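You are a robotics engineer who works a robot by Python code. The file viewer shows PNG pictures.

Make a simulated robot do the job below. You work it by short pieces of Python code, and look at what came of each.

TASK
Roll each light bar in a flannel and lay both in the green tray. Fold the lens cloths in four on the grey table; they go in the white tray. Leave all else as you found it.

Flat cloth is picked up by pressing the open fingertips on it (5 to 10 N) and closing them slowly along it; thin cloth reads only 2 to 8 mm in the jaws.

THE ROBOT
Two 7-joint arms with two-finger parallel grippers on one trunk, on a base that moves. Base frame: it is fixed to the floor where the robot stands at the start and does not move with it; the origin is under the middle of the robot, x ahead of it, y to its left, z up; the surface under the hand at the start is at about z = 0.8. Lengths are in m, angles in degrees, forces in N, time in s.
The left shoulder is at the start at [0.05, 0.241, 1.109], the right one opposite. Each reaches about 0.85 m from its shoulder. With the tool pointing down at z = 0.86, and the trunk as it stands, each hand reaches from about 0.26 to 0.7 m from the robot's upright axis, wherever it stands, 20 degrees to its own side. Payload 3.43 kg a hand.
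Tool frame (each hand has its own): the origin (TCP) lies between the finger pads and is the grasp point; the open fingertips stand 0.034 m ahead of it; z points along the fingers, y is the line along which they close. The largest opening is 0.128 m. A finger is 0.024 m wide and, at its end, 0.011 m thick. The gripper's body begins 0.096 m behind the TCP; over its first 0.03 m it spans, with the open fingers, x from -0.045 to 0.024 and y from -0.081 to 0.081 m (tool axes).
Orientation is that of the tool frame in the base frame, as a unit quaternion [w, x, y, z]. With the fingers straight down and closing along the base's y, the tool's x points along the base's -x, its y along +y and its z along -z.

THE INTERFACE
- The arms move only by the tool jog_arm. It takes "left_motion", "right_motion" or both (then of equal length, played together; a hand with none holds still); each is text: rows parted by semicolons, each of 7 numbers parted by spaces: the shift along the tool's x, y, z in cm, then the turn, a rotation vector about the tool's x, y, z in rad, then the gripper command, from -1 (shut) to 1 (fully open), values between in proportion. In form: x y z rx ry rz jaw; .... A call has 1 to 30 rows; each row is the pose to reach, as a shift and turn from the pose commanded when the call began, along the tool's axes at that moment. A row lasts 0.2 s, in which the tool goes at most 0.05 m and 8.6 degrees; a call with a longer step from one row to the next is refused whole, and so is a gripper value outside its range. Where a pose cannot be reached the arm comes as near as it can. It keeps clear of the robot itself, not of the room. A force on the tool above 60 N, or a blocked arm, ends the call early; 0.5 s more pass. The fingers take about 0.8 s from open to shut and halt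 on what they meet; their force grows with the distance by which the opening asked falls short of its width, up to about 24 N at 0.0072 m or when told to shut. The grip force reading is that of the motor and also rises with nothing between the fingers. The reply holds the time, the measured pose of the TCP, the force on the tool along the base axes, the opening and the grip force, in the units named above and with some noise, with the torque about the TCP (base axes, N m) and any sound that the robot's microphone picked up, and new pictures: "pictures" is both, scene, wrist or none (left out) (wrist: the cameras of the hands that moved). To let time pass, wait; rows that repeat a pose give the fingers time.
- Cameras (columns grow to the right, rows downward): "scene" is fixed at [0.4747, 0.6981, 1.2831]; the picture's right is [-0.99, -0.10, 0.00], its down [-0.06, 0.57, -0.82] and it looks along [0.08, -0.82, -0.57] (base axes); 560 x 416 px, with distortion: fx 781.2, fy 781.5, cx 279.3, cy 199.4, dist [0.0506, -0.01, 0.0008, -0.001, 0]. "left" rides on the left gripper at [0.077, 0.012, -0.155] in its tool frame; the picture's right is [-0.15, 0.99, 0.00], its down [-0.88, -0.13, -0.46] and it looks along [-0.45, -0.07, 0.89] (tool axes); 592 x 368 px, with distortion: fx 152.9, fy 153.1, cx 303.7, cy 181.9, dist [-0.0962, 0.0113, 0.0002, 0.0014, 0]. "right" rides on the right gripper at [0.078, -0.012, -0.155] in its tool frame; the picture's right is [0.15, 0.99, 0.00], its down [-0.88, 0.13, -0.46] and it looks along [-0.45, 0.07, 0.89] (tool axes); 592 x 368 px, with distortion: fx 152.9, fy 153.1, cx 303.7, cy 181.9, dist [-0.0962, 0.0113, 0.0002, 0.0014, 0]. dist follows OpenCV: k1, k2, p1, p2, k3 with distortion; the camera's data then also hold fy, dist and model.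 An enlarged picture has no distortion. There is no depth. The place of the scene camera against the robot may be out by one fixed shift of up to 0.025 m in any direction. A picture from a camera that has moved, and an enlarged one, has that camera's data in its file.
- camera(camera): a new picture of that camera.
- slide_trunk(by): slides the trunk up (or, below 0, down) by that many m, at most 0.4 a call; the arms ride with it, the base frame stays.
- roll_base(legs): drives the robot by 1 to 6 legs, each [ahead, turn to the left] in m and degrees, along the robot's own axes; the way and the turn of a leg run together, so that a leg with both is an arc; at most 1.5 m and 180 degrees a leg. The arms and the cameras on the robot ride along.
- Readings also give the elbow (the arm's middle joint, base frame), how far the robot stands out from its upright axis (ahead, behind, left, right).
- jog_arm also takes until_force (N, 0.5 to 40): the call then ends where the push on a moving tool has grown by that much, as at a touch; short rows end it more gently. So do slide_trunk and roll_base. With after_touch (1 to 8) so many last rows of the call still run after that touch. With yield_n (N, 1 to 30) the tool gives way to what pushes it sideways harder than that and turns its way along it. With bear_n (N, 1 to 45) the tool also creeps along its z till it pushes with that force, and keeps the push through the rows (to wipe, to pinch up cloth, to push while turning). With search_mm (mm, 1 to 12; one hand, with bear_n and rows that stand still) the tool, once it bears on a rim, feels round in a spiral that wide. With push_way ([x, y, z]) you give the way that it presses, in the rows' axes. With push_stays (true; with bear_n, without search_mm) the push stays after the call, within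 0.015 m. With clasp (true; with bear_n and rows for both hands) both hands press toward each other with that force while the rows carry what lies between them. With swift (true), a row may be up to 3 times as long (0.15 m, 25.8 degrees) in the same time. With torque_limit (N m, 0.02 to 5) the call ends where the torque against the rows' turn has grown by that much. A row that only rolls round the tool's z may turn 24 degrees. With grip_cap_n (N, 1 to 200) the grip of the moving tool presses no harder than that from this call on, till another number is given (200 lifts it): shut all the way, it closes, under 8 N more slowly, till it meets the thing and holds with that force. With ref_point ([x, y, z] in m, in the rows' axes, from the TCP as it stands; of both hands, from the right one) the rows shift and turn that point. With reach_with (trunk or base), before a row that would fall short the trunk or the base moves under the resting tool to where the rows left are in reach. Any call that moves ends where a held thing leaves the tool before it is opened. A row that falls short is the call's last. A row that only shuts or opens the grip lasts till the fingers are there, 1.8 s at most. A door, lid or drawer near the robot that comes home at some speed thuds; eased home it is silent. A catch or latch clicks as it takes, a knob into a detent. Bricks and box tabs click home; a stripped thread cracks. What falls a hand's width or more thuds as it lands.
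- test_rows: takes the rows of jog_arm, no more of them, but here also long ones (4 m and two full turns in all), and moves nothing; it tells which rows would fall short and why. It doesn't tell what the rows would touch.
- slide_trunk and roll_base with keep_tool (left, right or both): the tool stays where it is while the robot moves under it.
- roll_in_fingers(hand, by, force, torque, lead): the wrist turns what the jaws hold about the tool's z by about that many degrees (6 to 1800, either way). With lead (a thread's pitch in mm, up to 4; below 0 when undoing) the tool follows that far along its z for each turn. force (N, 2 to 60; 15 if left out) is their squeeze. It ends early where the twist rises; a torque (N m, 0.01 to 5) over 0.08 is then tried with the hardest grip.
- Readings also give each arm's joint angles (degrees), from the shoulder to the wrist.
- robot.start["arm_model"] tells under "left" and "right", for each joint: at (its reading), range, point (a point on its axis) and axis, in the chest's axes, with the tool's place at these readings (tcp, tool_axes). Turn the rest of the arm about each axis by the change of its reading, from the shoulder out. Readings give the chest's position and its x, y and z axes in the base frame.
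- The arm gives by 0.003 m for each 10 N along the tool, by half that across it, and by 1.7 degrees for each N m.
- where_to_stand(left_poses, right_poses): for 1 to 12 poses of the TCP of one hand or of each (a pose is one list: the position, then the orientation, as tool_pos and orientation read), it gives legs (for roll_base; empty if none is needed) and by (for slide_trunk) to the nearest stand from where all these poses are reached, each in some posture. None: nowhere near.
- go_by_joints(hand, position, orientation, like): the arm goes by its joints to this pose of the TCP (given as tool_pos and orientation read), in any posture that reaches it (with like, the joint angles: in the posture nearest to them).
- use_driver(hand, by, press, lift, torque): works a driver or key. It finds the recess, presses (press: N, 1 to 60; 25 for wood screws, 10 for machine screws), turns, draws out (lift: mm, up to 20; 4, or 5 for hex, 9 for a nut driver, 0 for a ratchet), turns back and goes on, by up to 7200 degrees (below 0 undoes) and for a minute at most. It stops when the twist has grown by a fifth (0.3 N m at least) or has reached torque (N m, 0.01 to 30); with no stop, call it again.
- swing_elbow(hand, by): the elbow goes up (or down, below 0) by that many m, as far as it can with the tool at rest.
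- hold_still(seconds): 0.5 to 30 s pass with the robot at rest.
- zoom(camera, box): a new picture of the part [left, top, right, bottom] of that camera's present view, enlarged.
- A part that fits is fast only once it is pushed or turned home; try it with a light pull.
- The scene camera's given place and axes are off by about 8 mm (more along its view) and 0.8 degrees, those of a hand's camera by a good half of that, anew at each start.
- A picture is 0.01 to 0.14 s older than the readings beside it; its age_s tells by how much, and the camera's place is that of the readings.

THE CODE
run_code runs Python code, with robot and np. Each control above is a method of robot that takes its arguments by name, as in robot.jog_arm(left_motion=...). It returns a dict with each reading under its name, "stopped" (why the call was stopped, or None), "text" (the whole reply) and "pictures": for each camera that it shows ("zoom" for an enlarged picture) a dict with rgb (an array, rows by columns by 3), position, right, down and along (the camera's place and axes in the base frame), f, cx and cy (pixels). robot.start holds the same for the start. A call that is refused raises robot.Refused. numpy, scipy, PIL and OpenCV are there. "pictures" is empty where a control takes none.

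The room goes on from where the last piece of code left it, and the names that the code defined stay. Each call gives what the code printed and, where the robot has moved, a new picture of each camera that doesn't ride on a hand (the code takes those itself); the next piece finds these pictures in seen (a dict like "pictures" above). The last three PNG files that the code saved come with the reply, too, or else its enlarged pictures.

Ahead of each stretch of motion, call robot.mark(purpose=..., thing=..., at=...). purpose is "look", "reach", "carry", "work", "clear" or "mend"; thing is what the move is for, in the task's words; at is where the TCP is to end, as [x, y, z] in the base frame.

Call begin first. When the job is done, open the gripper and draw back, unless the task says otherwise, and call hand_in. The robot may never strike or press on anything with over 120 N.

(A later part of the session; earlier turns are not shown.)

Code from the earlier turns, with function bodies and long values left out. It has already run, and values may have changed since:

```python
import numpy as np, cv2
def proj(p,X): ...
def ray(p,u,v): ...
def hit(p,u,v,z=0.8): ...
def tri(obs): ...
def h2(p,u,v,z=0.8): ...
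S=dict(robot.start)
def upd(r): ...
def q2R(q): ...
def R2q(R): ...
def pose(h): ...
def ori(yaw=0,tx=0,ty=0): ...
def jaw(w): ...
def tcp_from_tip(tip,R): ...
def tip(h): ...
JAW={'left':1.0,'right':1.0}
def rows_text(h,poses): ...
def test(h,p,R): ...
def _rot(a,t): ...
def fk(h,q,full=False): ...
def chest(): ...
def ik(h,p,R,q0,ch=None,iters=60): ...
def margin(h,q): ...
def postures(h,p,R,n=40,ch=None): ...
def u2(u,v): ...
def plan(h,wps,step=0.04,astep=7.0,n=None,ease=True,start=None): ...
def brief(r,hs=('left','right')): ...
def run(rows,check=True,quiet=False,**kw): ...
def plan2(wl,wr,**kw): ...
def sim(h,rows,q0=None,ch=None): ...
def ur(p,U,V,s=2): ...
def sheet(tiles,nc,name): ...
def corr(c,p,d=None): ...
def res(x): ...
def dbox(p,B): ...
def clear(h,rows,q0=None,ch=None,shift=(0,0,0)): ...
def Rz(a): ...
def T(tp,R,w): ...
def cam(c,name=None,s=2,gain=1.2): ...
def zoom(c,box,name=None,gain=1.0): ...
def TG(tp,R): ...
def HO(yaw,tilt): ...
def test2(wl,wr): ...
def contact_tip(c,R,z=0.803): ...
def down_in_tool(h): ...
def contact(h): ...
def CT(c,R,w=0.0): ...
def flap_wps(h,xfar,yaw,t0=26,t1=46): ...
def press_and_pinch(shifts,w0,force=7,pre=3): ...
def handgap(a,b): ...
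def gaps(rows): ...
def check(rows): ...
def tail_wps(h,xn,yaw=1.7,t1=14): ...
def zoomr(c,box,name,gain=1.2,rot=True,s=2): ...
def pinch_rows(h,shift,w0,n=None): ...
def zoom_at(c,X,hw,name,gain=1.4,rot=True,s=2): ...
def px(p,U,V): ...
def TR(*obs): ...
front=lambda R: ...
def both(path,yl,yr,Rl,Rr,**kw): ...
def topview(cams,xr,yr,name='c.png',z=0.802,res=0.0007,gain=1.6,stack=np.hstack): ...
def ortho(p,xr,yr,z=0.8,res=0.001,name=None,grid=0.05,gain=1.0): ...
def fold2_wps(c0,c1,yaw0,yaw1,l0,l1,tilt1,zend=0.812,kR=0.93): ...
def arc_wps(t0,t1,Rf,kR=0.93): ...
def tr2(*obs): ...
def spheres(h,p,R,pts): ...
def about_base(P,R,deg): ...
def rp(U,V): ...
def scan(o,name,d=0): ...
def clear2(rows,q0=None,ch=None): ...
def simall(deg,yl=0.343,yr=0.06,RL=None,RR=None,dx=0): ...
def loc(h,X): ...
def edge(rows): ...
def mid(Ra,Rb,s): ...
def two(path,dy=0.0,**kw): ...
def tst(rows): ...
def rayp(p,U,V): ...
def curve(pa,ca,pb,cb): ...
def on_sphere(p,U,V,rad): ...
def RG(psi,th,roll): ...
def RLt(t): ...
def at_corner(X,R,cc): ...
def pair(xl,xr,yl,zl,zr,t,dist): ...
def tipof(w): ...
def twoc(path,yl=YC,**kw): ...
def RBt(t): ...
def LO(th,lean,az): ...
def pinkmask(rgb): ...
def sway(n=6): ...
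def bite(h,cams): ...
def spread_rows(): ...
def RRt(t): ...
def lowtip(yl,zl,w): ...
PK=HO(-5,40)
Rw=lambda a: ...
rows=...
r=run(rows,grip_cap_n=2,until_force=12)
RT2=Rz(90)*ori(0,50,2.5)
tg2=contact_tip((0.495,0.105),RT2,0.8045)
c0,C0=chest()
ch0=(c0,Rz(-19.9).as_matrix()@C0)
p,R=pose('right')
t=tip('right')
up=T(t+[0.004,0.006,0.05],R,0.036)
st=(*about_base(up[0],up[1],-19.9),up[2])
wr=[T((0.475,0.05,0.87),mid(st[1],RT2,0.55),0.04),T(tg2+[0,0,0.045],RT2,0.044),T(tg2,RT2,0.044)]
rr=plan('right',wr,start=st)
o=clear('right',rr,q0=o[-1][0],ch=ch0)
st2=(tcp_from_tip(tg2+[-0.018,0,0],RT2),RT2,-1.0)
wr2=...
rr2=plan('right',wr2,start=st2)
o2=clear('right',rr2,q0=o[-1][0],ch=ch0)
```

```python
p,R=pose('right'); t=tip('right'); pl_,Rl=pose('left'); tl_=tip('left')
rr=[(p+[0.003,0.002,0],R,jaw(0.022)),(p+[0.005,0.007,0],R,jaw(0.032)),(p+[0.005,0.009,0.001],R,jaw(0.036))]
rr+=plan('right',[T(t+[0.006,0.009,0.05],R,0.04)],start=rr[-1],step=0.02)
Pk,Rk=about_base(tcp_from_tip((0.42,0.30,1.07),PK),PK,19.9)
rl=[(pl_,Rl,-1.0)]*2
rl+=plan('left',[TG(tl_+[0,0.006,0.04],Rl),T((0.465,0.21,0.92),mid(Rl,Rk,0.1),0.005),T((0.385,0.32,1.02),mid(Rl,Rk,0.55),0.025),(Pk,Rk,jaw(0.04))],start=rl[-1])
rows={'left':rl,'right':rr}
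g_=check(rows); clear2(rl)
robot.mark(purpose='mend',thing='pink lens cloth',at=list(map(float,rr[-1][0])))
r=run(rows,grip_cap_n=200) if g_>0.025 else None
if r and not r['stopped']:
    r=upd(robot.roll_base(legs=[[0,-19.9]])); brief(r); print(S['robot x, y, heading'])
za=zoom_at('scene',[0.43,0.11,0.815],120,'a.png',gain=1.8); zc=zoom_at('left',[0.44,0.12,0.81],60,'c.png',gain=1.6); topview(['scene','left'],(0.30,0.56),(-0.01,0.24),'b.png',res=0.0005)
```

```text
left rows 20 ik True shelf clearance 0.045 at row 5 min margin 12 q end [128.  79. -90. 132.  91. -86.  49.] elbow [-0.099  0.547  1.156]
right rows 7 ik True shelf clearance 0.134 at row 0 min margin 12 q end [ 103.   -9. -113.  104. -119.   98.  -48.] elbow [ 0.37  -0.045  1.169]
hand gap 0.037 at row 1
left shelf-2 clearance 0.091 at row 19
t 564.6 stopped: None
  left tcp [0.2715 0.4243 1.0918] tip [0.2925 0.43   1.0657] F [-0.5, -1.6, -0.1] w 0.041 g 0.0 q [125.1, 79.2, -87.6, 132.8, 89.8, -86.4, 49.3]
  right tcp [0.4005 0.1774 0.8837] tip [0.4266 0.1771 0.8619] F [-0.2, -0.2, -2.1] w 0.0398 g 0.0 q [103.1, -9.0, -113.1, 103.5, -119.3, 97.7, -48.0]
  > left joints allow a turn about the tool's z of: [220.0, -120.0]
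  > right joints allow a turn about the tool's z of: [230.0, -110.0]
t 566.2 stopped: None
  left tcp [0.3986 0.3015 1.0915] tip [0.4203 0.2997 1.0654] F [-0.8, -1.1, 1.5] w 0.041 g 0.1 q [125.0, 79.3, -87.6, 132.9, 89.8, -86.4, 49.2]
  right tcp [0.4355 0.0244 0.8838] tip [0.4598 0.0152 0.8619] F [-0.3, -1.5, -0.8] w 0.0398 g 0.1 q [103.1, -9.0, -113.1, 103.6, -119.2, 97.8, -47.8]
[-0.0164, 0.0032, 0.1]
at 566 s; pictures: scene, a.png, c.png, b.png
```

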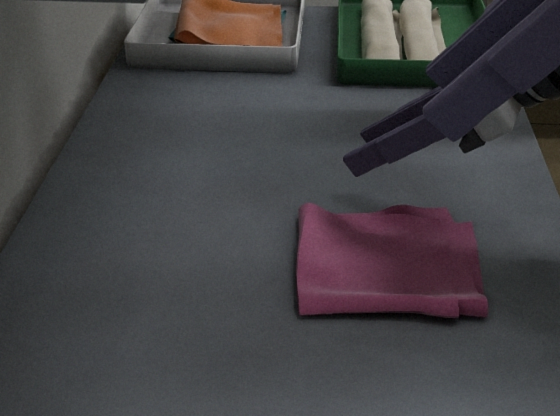

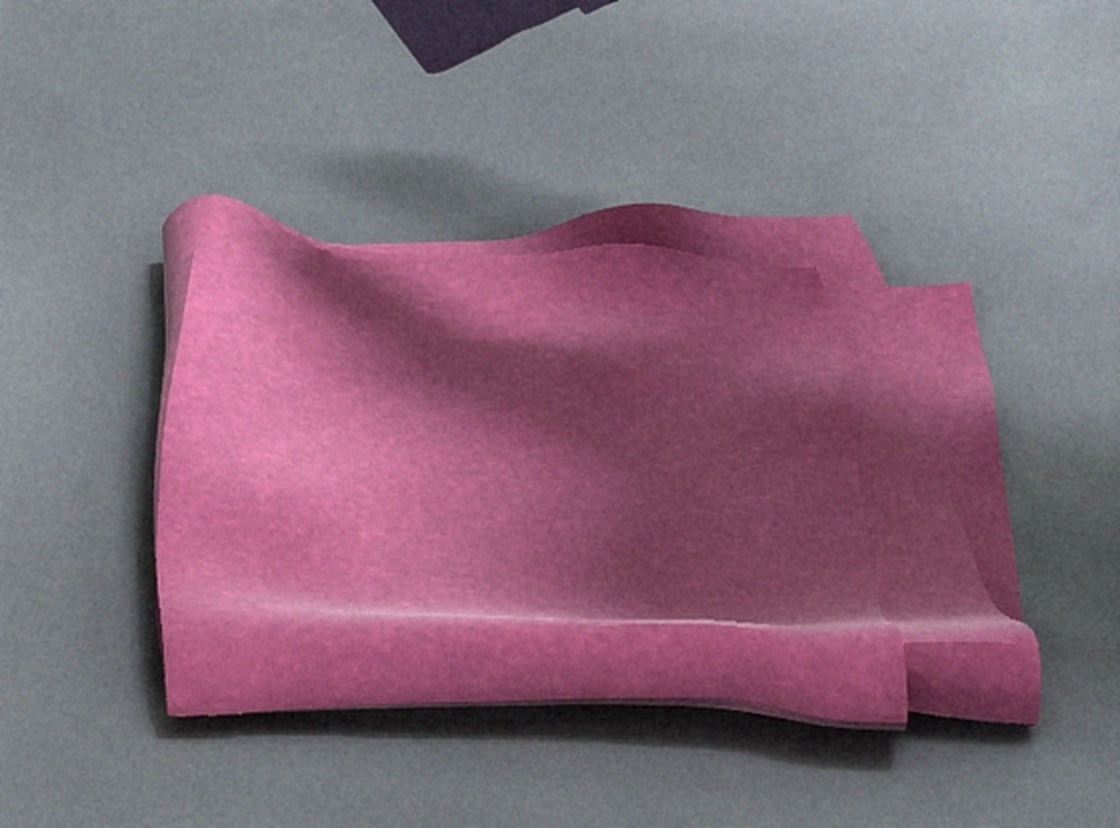

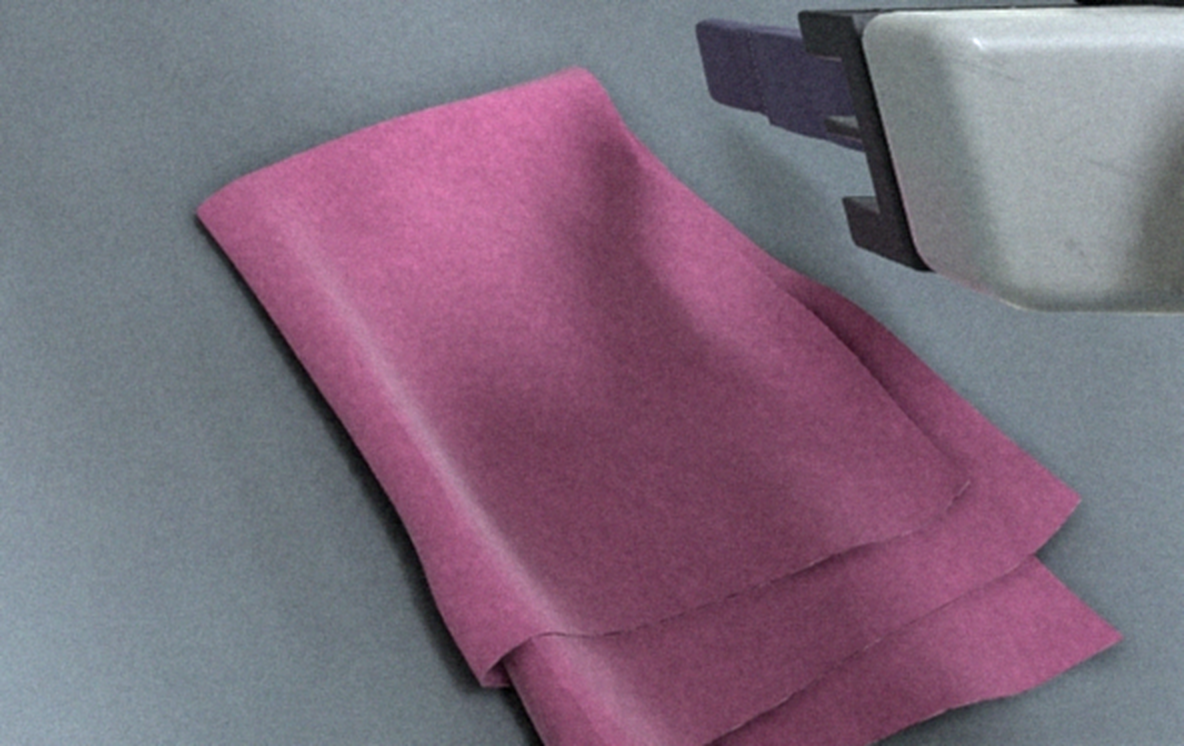

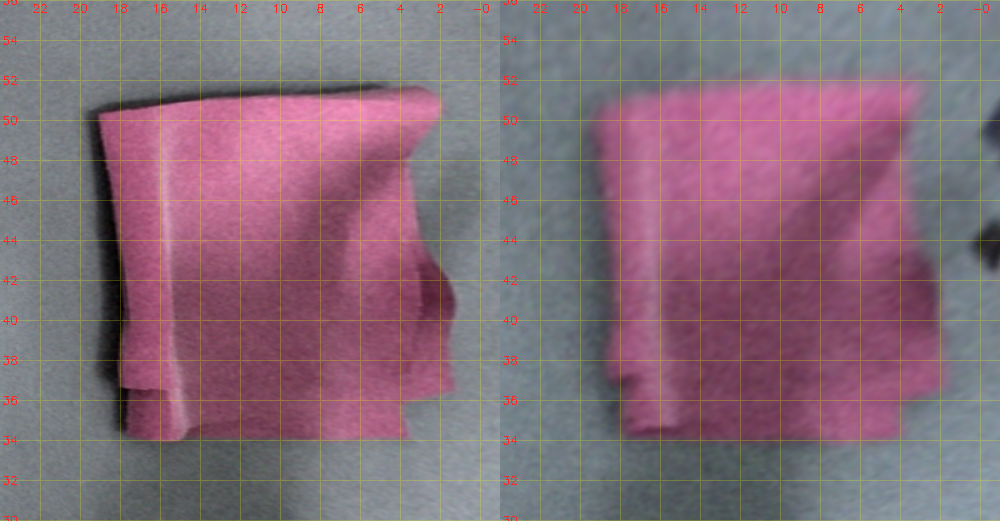

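```python
RT2=Rz(93)*ori(0,50,2.5)
tg2=contact_tip((0.499,0.106),RT2,0.8045)
R=pose('right')[1]
wr=[T((0.478,0.055,0.872),mid(R,RT2,0.55),0.042),T(tg2+[0,-0.004,0.045],RT2,0.044)]
rr=plan('right',wr); rows={'right':rr}; check(rows)
tst({'right':rr+plan('right',[T(tg2,RT2,0.044)],start=rr[-1])})
```

```text
right rows 20 ik True shelf clearance 0.038 at row 19 min margin 0 q end [ 112.    3. -147.   74. -151.  -41. -104.] elbow [ 0.328 -0.246  1.211]
hand gap 0.156 at row 0
every row is in reach
at 566 s; pictures: scene
```

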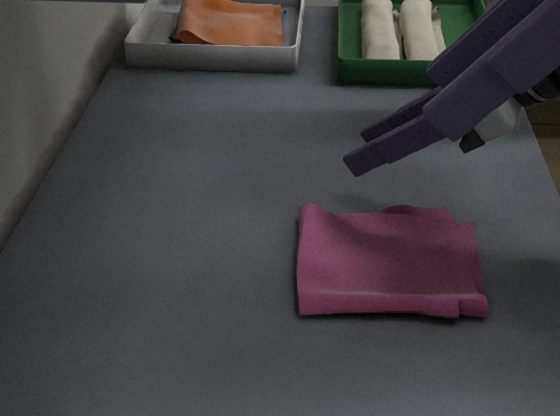

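```python
wr=[T((0.478,0.055,0.865),mid(R,RT2,0.55),0.042),T(tg2+[0,0,0.032],RT2,0.044)]
rows={'right':plan('right',wr)}; check(rows)
robot.mark(purpose='reach',thing='pink lens cloth',at=list(map(float,tcp_from_tip(tg2,RT2))))
r=run(rows)
zb=zoom_at('right',[0.505,0.09,0.815],60,'b.png',gain=1.9); za=zoom_at('scene',[0.48,0.11,0.82],90,'a.png',gain=1.9)
```

```text
right rows 20 ik True shelf clearance 0.048 at row 19 min margin 2 q end [ 110.    4. -145.   73. -155.  -39. -103.] elbow [ 0.332 -0.248  1.197]
hand gap 0.157 at row 0
t 570.6 stopped: None
  right tcp [0.5012 0.0873 0.8675] tip [0.4987 0.1132 0.8456] F [-2.4, -2.3, 1.6] w 0.0428 g 0.0 q [110.3, 2.5, -146.8, 73.1, -151.4, -40.4, -104.4]
  > right joints allow a turn about the tool's z of: [270.0, -70.0]
at 571 s; pictures: scene, b.png, a.png
```

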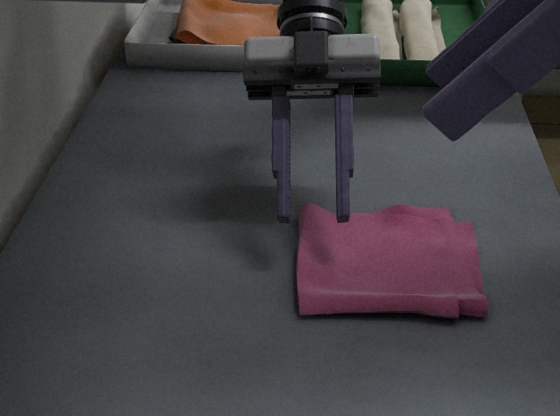

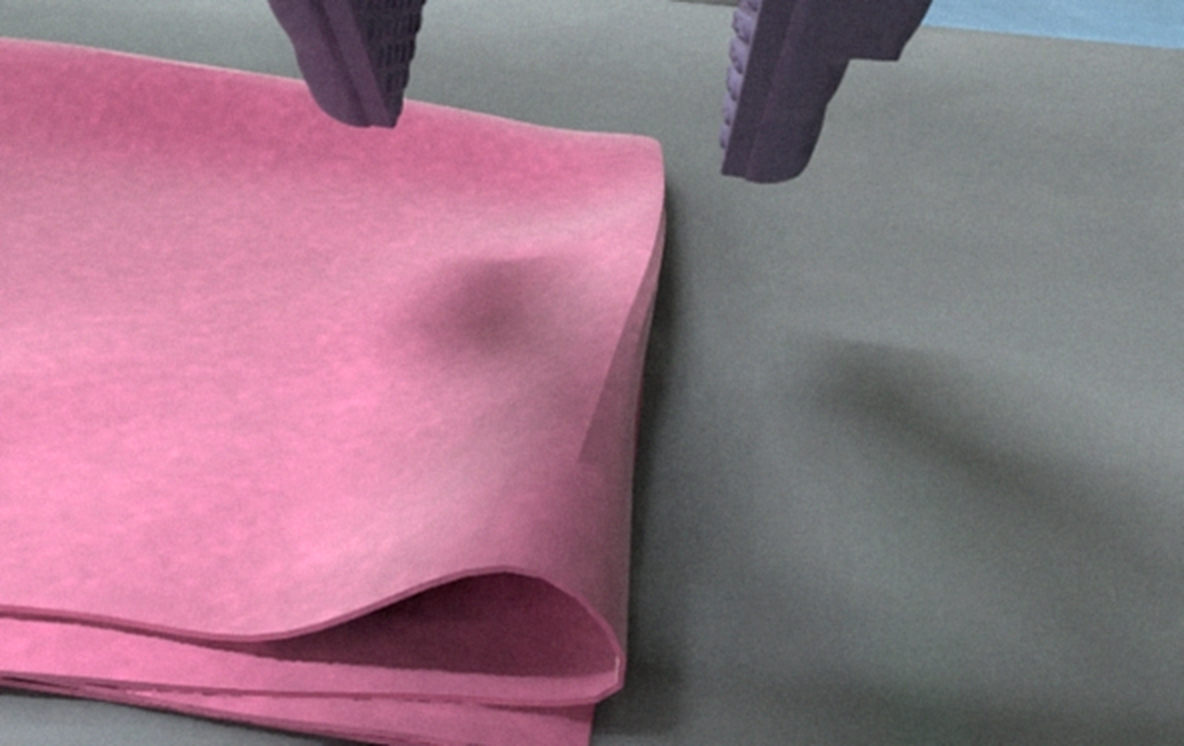

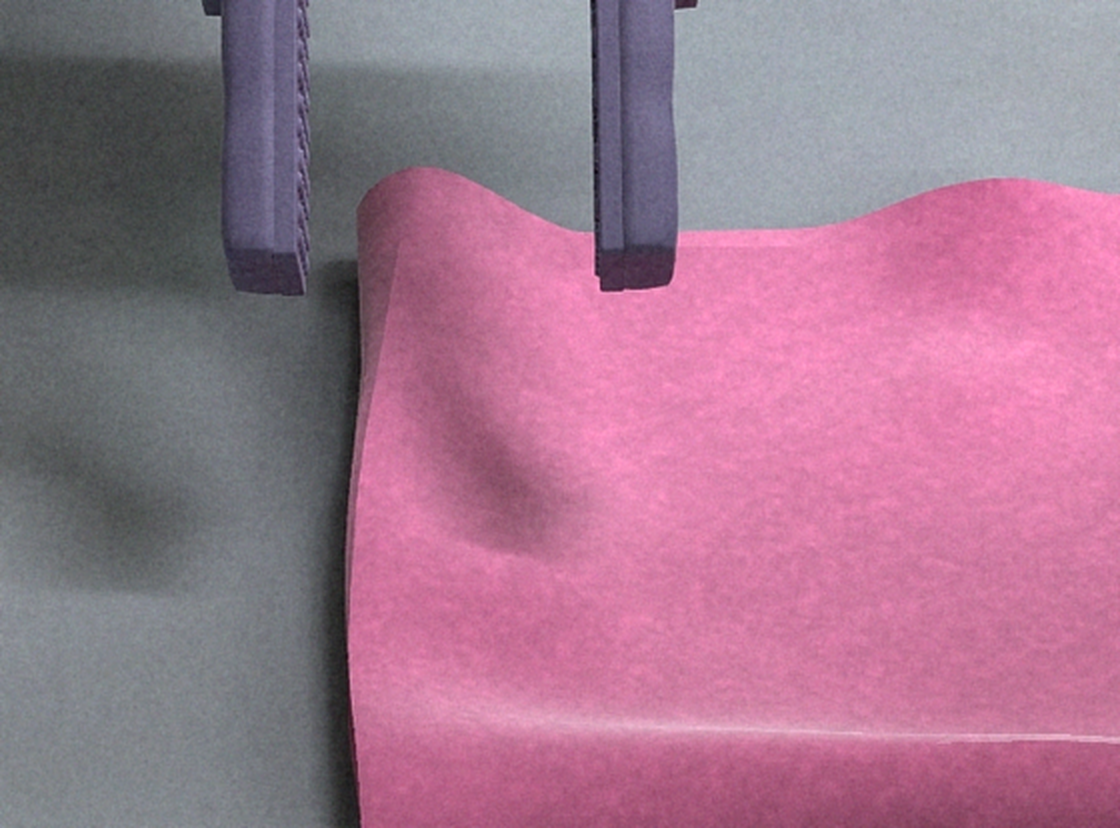

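```python
print('upper nose end',TR((za,358,215),(zb,622,655)))
for U,V in ((632,480),(638,420),(648,350),(658,280)):
    print([hit(zb,*px(zb,U,V),z).round(4) for z in (0.806,0.812)])
p,R=pose('right'); print('outer face now',(p+R.apply([0.012,-0.0214,0.0315])).round(4),'seen',TR((za,303,294),(zb,724,174)))
zb2=zoom_at('right',[0.505,0.045,0.81],35,'b.png',gain=2.2)
```

```text
upper nose end (array([0.516 , 0.0443, 0.8086]), np.float64(0.9))
[array([0.5128, 0.0777, 0.806 ]), array([0.5135, 0.0685, 0.812 ])]
[array([0.5118, 0.0912, 0.806 ]), array([0.5126, 0.0812, 0.812 ])]
[array([0.511 , 0.1099, 0.806 ]), array([0.5118, 0.0987, 0.812 ])]
[array([0.5099, 0.1326, 0.806 ]), array([0.5108, 0.1201, 0.812 ])]
outer face now [0.5202 0.1047 0.837 ] seen (array([0.5197, 0.1044, 0.8359]), np.float64(0.7))
at 571 s; pictures: b.png
```

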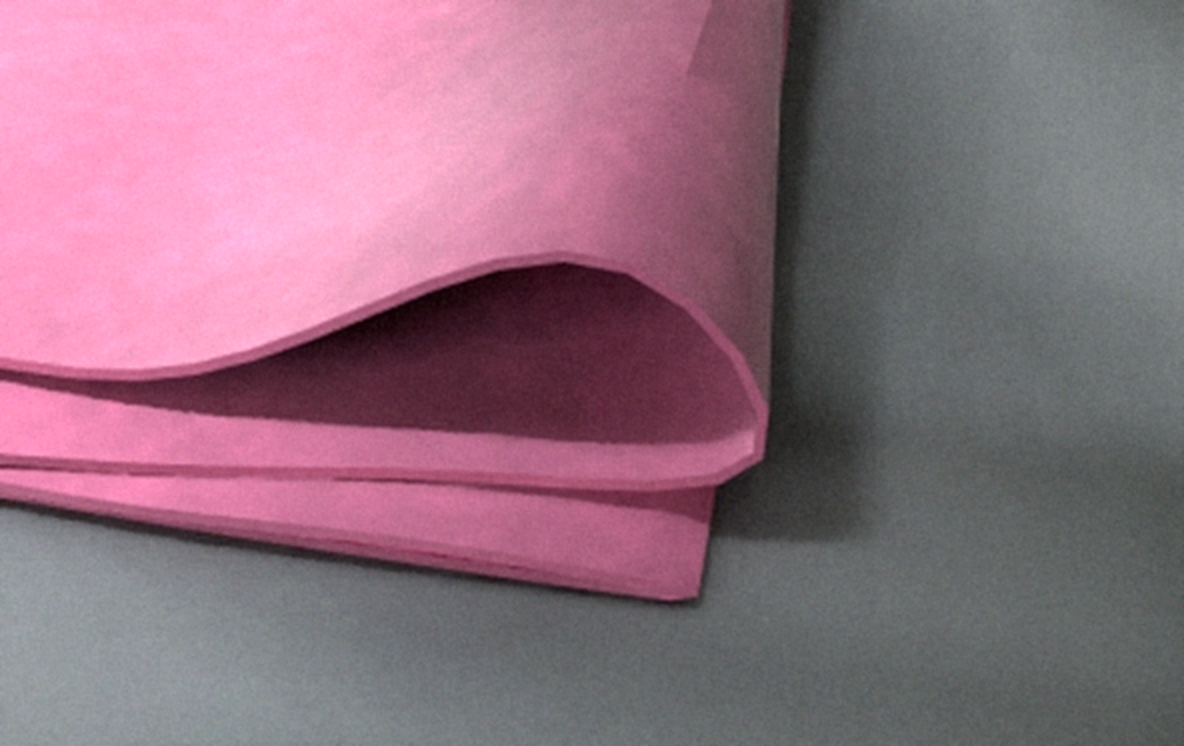

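```python
RT2=Rz(93)*ori(0,50,6.0)
tg2=contact_tip((0.5005,0.107),RT2,0.8035)
rows={'right':plan('right',[T(tg2+[0.002,0,0.016],RT2,0.036),T(tg2,RT2,0.034)],step=0.012)}
r=run(rows)
if r and not r['stopped']:
    robot.mark(purpose='work',thing='pink lens cloth',at=list(map(float,pose('right')[0]+[-0.013,0,0])))
    r=press_and_pinch({'right':[-0.013,0,0]},0.033,force=6,pre=2)
zb=zoom_at('right',[0.49,0.08,0.815],60,'b.png',gain=1.9); za=zoom_at('scene',[0.47,0.11,0.82],90,'a.png',gain=1.9); zc=zoom_at('left',[0.47,0.11,0.82],45,'c.png',gain=1.6)
```

```text
t 572.1 stopped: None
  right tcp [0.5053 0.0893 0.8342] tip [0.5019 0.1153 0.8125] F [-0.4, -0.7, 3.7] w 0.0358 g 0.0 q [104.3, 0.8, -147.7, 66.7, -151.5, -43.0, -103.5]
  > right joints allow a turn about the tool's z of: [270.0, -70.0]
t 574.0 stopped: None
  right tcp [0.4927 0.0893 0.8323] tip [0.4894 0.1154 0.8107] F [1.9, -1.7, 6.0] w 0.0058 g 4.4 q [105.2, 2.0, -146.8, 71.0, -151.1, -40.1, -105.1]
  > right joints allow a turn about the tool's z of: [270.0, -70.0]
at 574 s; pictures: scene, b.png, a.png, c.png
```

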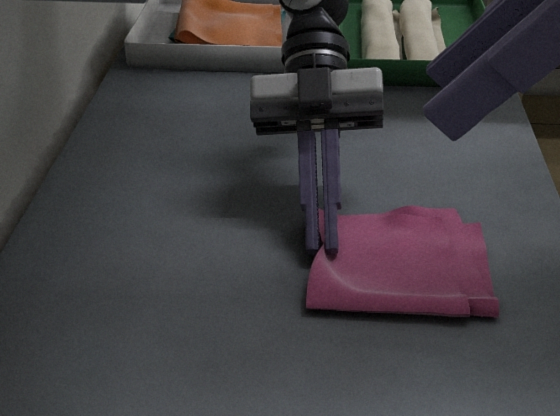

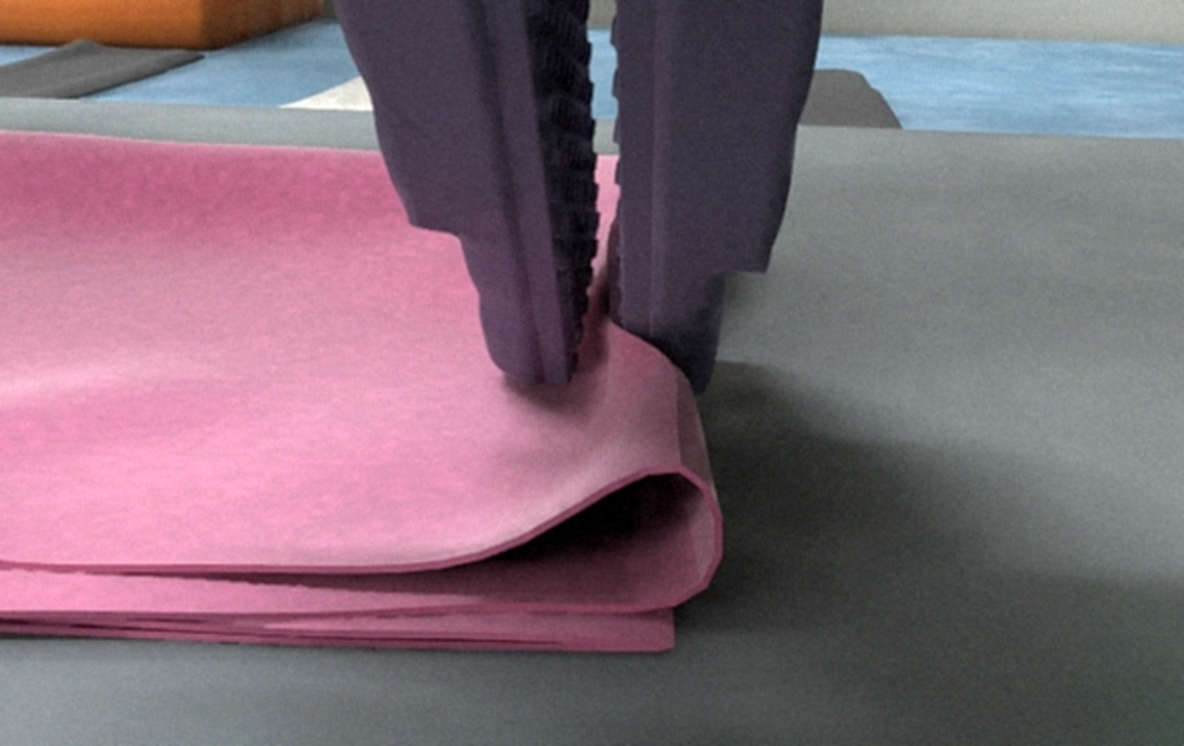

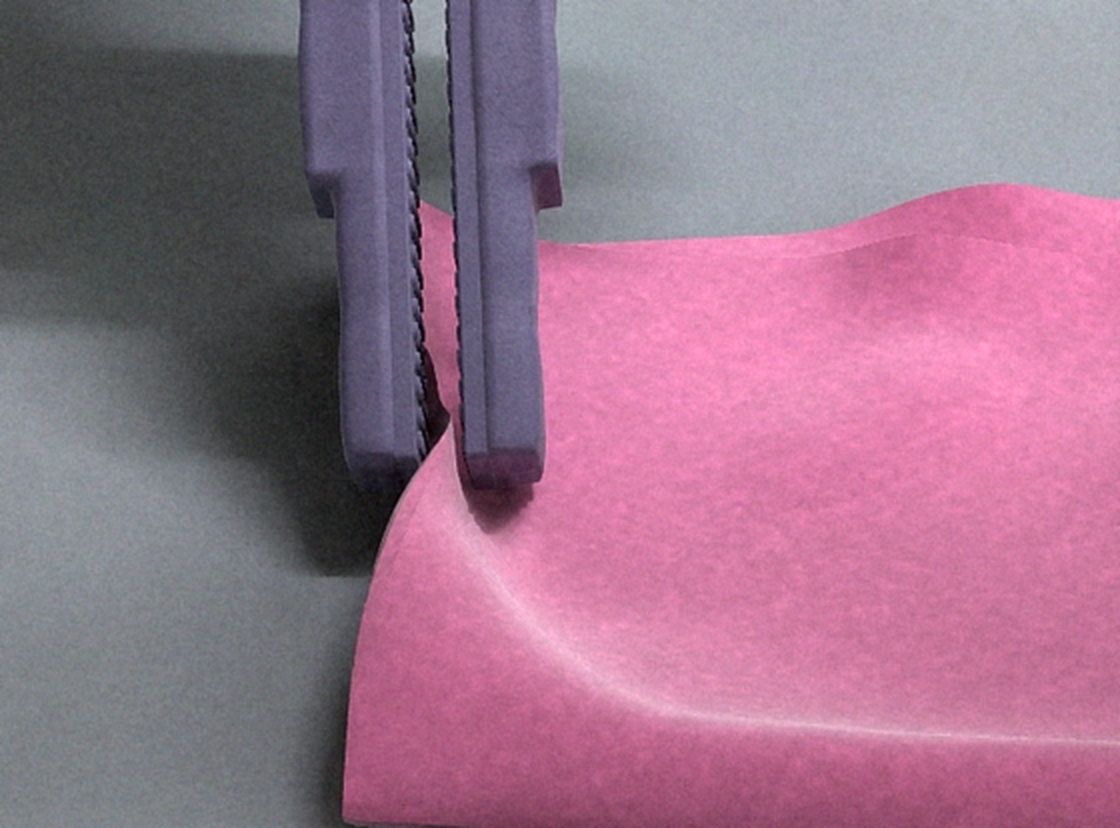

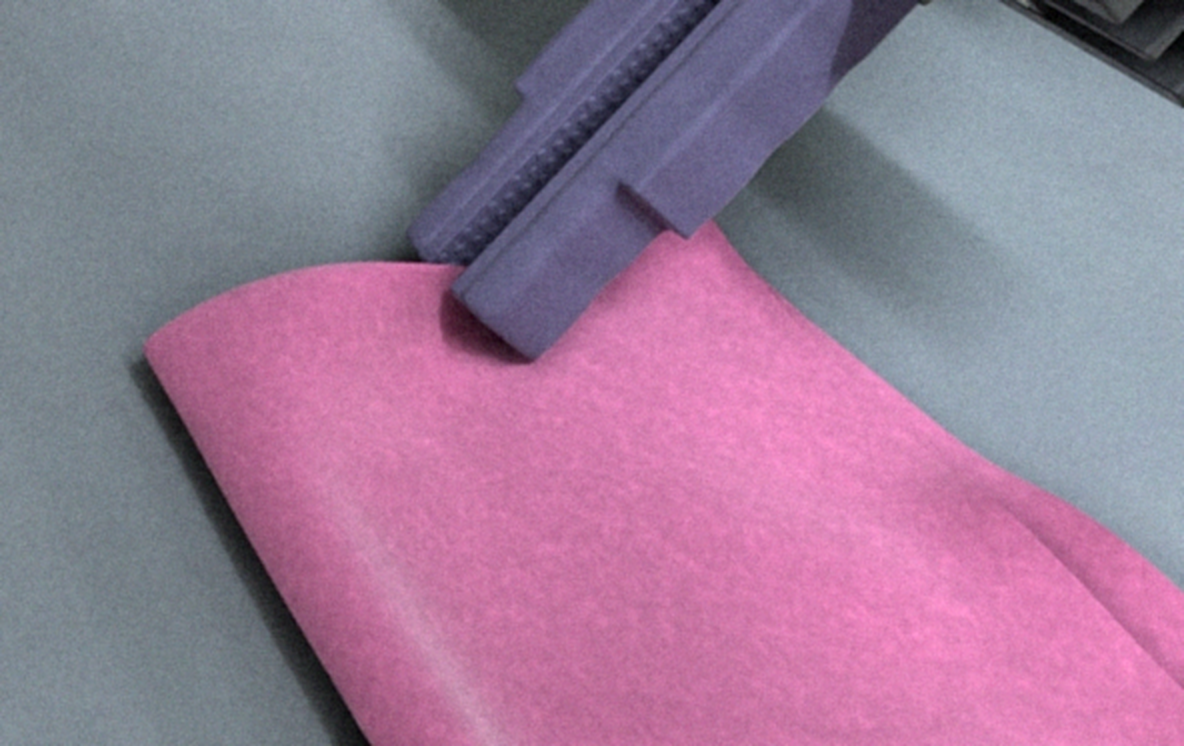

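```python
t=tip('right'); R=pose('right')[1]
rows={'right':plan('right',[TG(t+[-0.004,0,0.032],R)],step=0.012)}
robot.mark(purpose='carry',thing='pink lens cloth',at=list(map(float,rows['right'][-1][0])))
r=run(rows)
zb=zoom_at('right',[0.485,0.08,0.82],65,'b.png',gain=1.9); za=zoom_at('scene',[0.46,0.11,0.83],100,'a.png',gain=1.9)
```

```text
t 575.0 stopped: stopped in row 4 (right hand): the held thing left the tool; the commanded pose is now the measured one
  right tcp [0.4894 0.089  0.8536] tip [0.486  0.1149 0.8319] F [-2.2, -2.1, 0.5] w 0.0019 g 24.2 q [108.7, 2.5, -146.7, 73.7, -151.1, -40.3, -103.4]
  > right joints allow a turn about the tool's z of: [270.0, -70.0]
  > stopped in row 4 (right hand): the held thing left the tool; the commanded pose is now the measured one
at 575 s; pictures: scene, b.png, a.png
```

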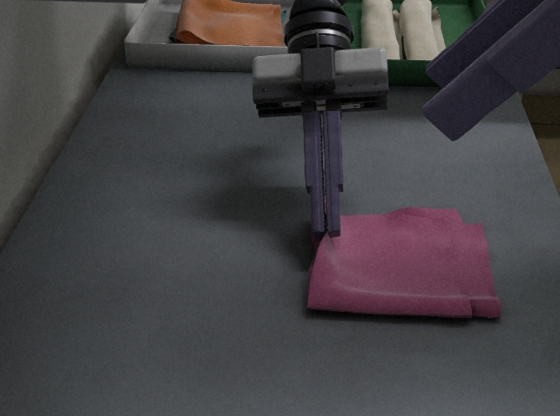

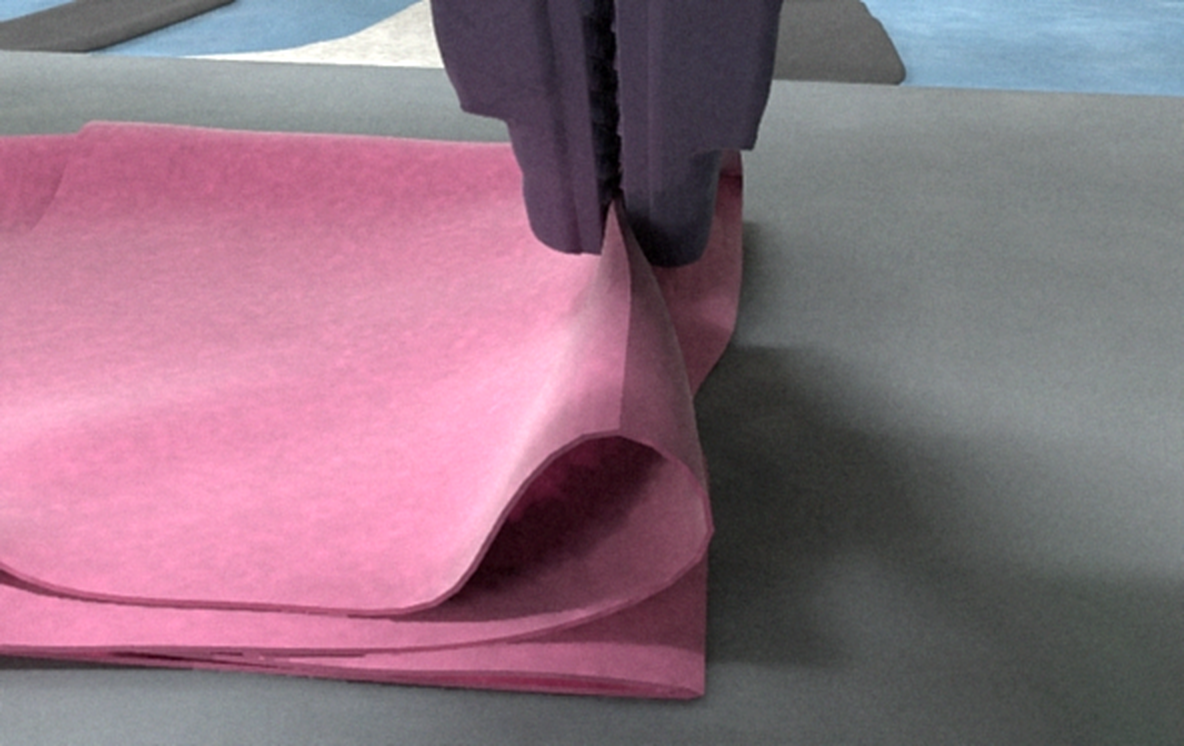

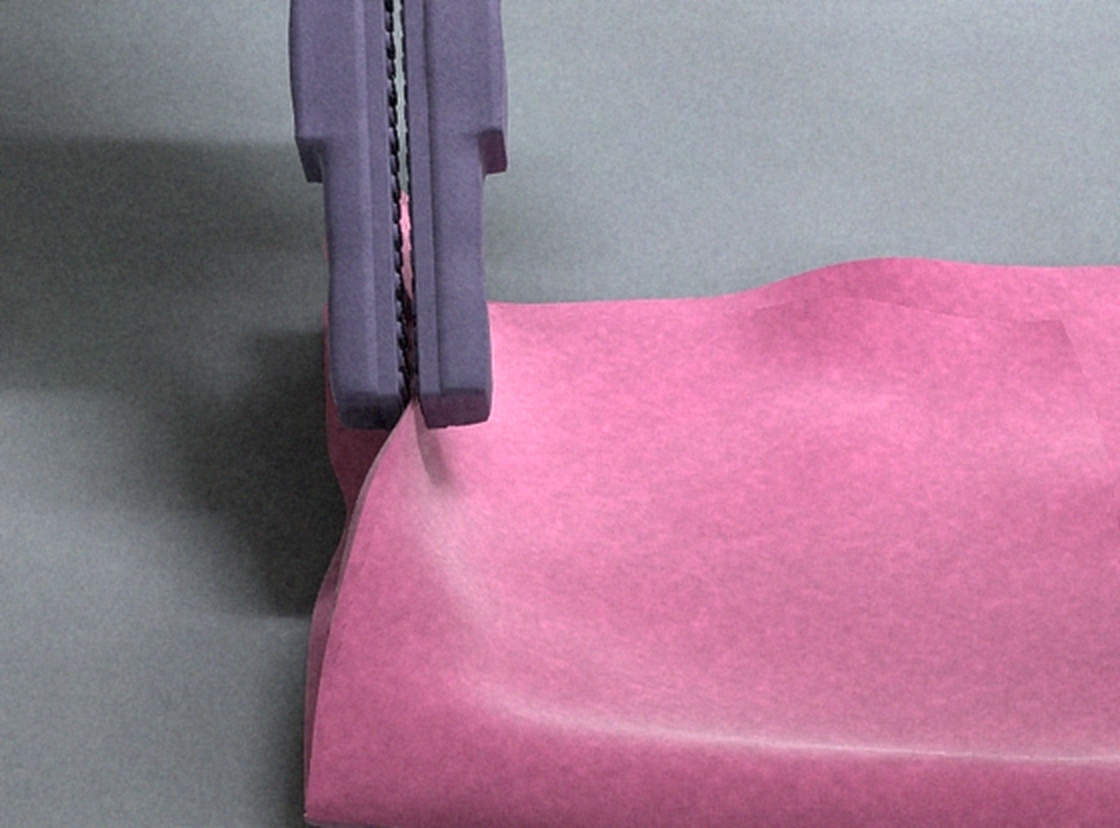

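```python
t=tip('right'); R=pose('right')[1]; JAW['right']=-1.0
RT3=Rz(93)*ori(0,50,3.2)
rows=plan('right',[TG(t+[0.005,0,-0.005],R)],step=0.006)
rows+=[(rows[-1][0],R,jaw(0.016))]
rows+=plan('right',[T(t+[0.0,0,0.006],mid(R,RT3,0.5),0.04),T((0.481,t[1],0.838),RT3,0.058)],start=rows[-1],step=0.006)
robot.mark(purpose='mend',thing='pink lens cloth',at=list(map(float,rows[-1][0])))
r=run({'right':rows})
zb=zoom_at('right',[0.485,0.08,0.815],65,'b.png',gain=1.9); za=zoom_at('scene',[0.46,0.11,0.83],100,'a.png',gain=1.9)
```

```text
t 577.4 stopped: None
  right tcp [0.4834 0.0892 0.8599] tip [0.4809 0.1152 0.8382] F [-0.7, -1.3, 0.4] w 0.0578 g 0.1 q [110.4, 4.0, -145.5, 78.0, -151.1, -36.5, -105.8]
  > right joints allow a turn about the tool's z of: [280.0, -70.0]
at 577 s; pictures: scene, b.png, a.png
```

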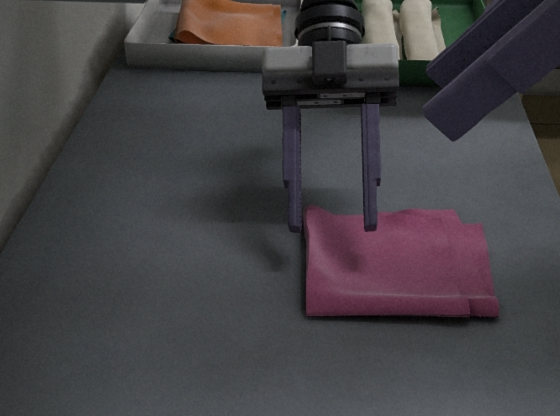

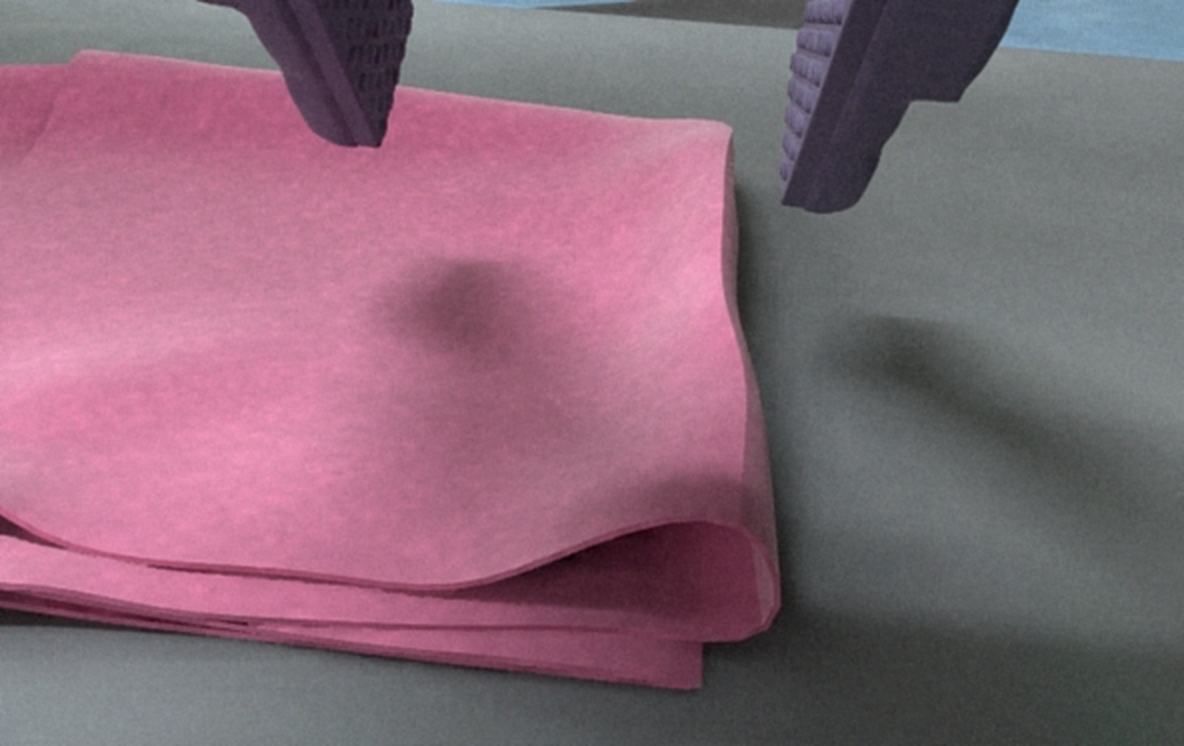

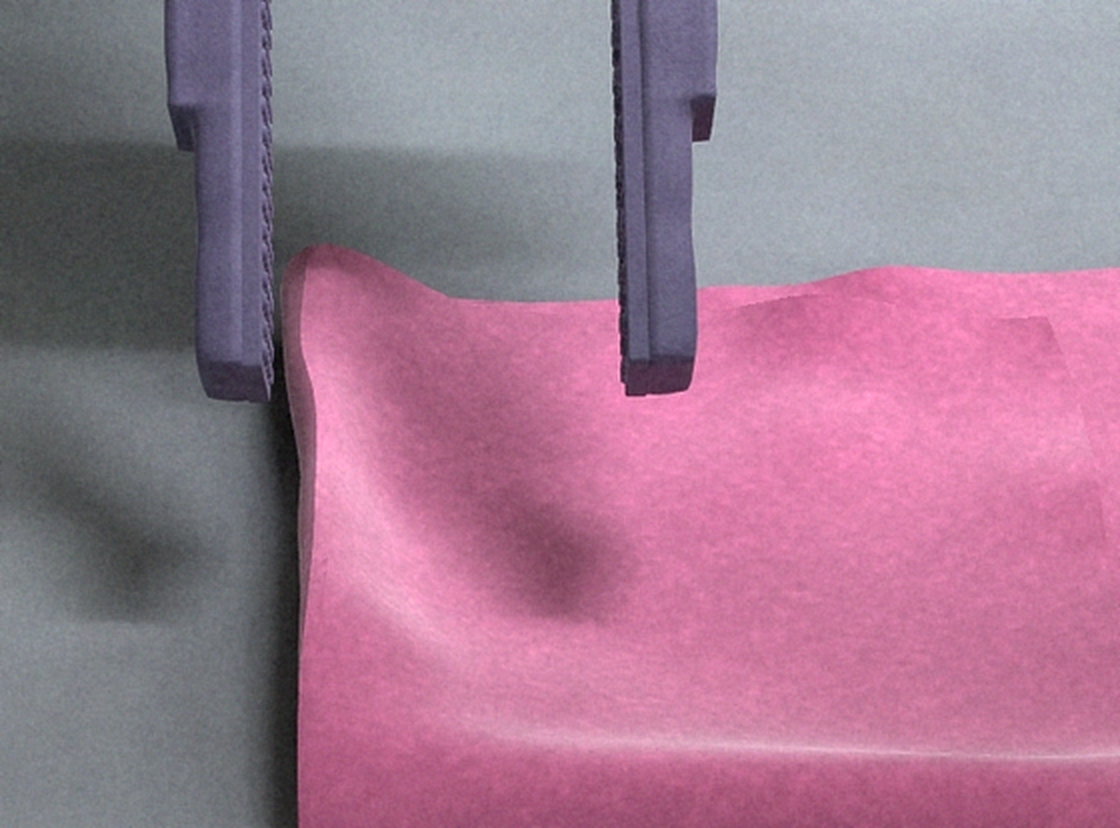

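```python
for U,V in ((326,330),(330,440),(348,510),(318,590),(306,700)): print(hit(za,*px(za,U,V),0.802).round(4))
print('lower end',hit(zb,*px(zb,700,688),0.801).round(4))
for U,V in ((775,500),(762,400),(740,320),(735,250)): print('upper',[hit(zb,*px(zb,U,V),z).round(4) for z in (0.805,0.815)])
p,R=pose('right'); print('faces',(p+R.apply([0.012,-0.029,0.0315])).round(4),(p+R.apply([0.012,0.029,0.0315])).round(4),'seen',TR((za,270,402),(zb,783,205)))
```

```text
[0.5028 0.0504 0.802 ]
[0.4998 0.0832 0.802 ]
[0.4954 0.1026 0.802 ]
[0.4989 0.1247 0.802 ]
[0.4989 0.153  0.802 ]
lower end [0.5041 0.0403 0.801 ]
upper [array([0.5106, 0.0685, 0.805 ]), array([0.5101, 0.0529, 0.815 ])]
upper [array([0.5082, 0.0916, 0.805 ]), array([0.508 , 0.0736, 0.815 ])]
upper [array([0.5041, 0.1151, 0.805 ]), array([0.5043, 0.0946, 0.815 ])]
upper [array([0.5018, 0.1419, 0.805 ]), array([0.5023, 0.1184, 0.815 ])]
faces [0.5099 0.107  0.8289] [0.4521 0.1042 0.8322] seen (array([0.5088, 0.1072, 0.8275]), np.float64(0.2))
at 577 s; pictures: none, as the robot has not moved
```

```python
RT3=Rz(93)*ori(0,50,1.7)
tg3=contact_tip((0.4845,0.107),RT3,0.8038)
rows={'right':plan('right',[T(tg3+[0,0,0.012],RT3,0.052),T(tg3,RT3,0.051)],step=0.012)}
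r=run(rows)
if r and not r['stopped']:
    w0=S['right_width']; print('inner face',tip('right')[0]-w0/2)
    robot.mark(purpose='work',thing='pink lens cloth',at=list(map(float,pose('right')[0]+[-0.019,0,0])))
    p,R=pose('right'); ws=[0.051,0.051,0.046,0.041,0.036,0.031,0.026,0.021,0.016,0.012]
    rr=[(p+[-(0.051-w)/2*0.9,0,0],R,jaw(w)) for w in [0.051]+ws[:-1]]; rr=[(a[0],R,jaw(w)) for a,w in zip(rr,ws)]
    rr+=[(p+[-0.0185,0,0],R,-1.0)]*4
    r=run({'right':rr},bear_n=8,push_way=down_in_tool('right'))
zb=zoom_at('right',[0.475,0.08,0.815],65,'b.png',gain=1.9); za=zoom_at('scene',[0.45,0.11,0.83],100,'a.png',gain=1.9); zc=zoom_at('left',[0.46,0.11,0.82],45,'c.png',gain=1.6)
```

```text
t 578.5 stopped: None
  right tcp [0.4873 0.0885 0.8351] tip [0.4852 0.1144 0.8132] F [-2.0, 0.4, 3.1] w 0.0518 g 0.0 q [106.8, 3.8, -145.2, 76.0, -151.8, -34.9, -108.6]
  > right joints allow a turn about the tool's z of: [280.0, -70.0]
inner face 0.4592830248393306
t 581.9 stopped: None
  right tcp [0.4687 0.0888 0.8334] tip [0.4667 0.1148 0.8116] F [0.9, 0.1, 8.4] w 0.0034 g 24.3 q [107.5, 5.5, -144.0, 81.2, -151.5, -31.3, -110.4]
  > right joints allow a turn about the tool's z of: [280.0, -70.0]
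at 582 s; pictures: scene, b.png, a.png, c.png
```

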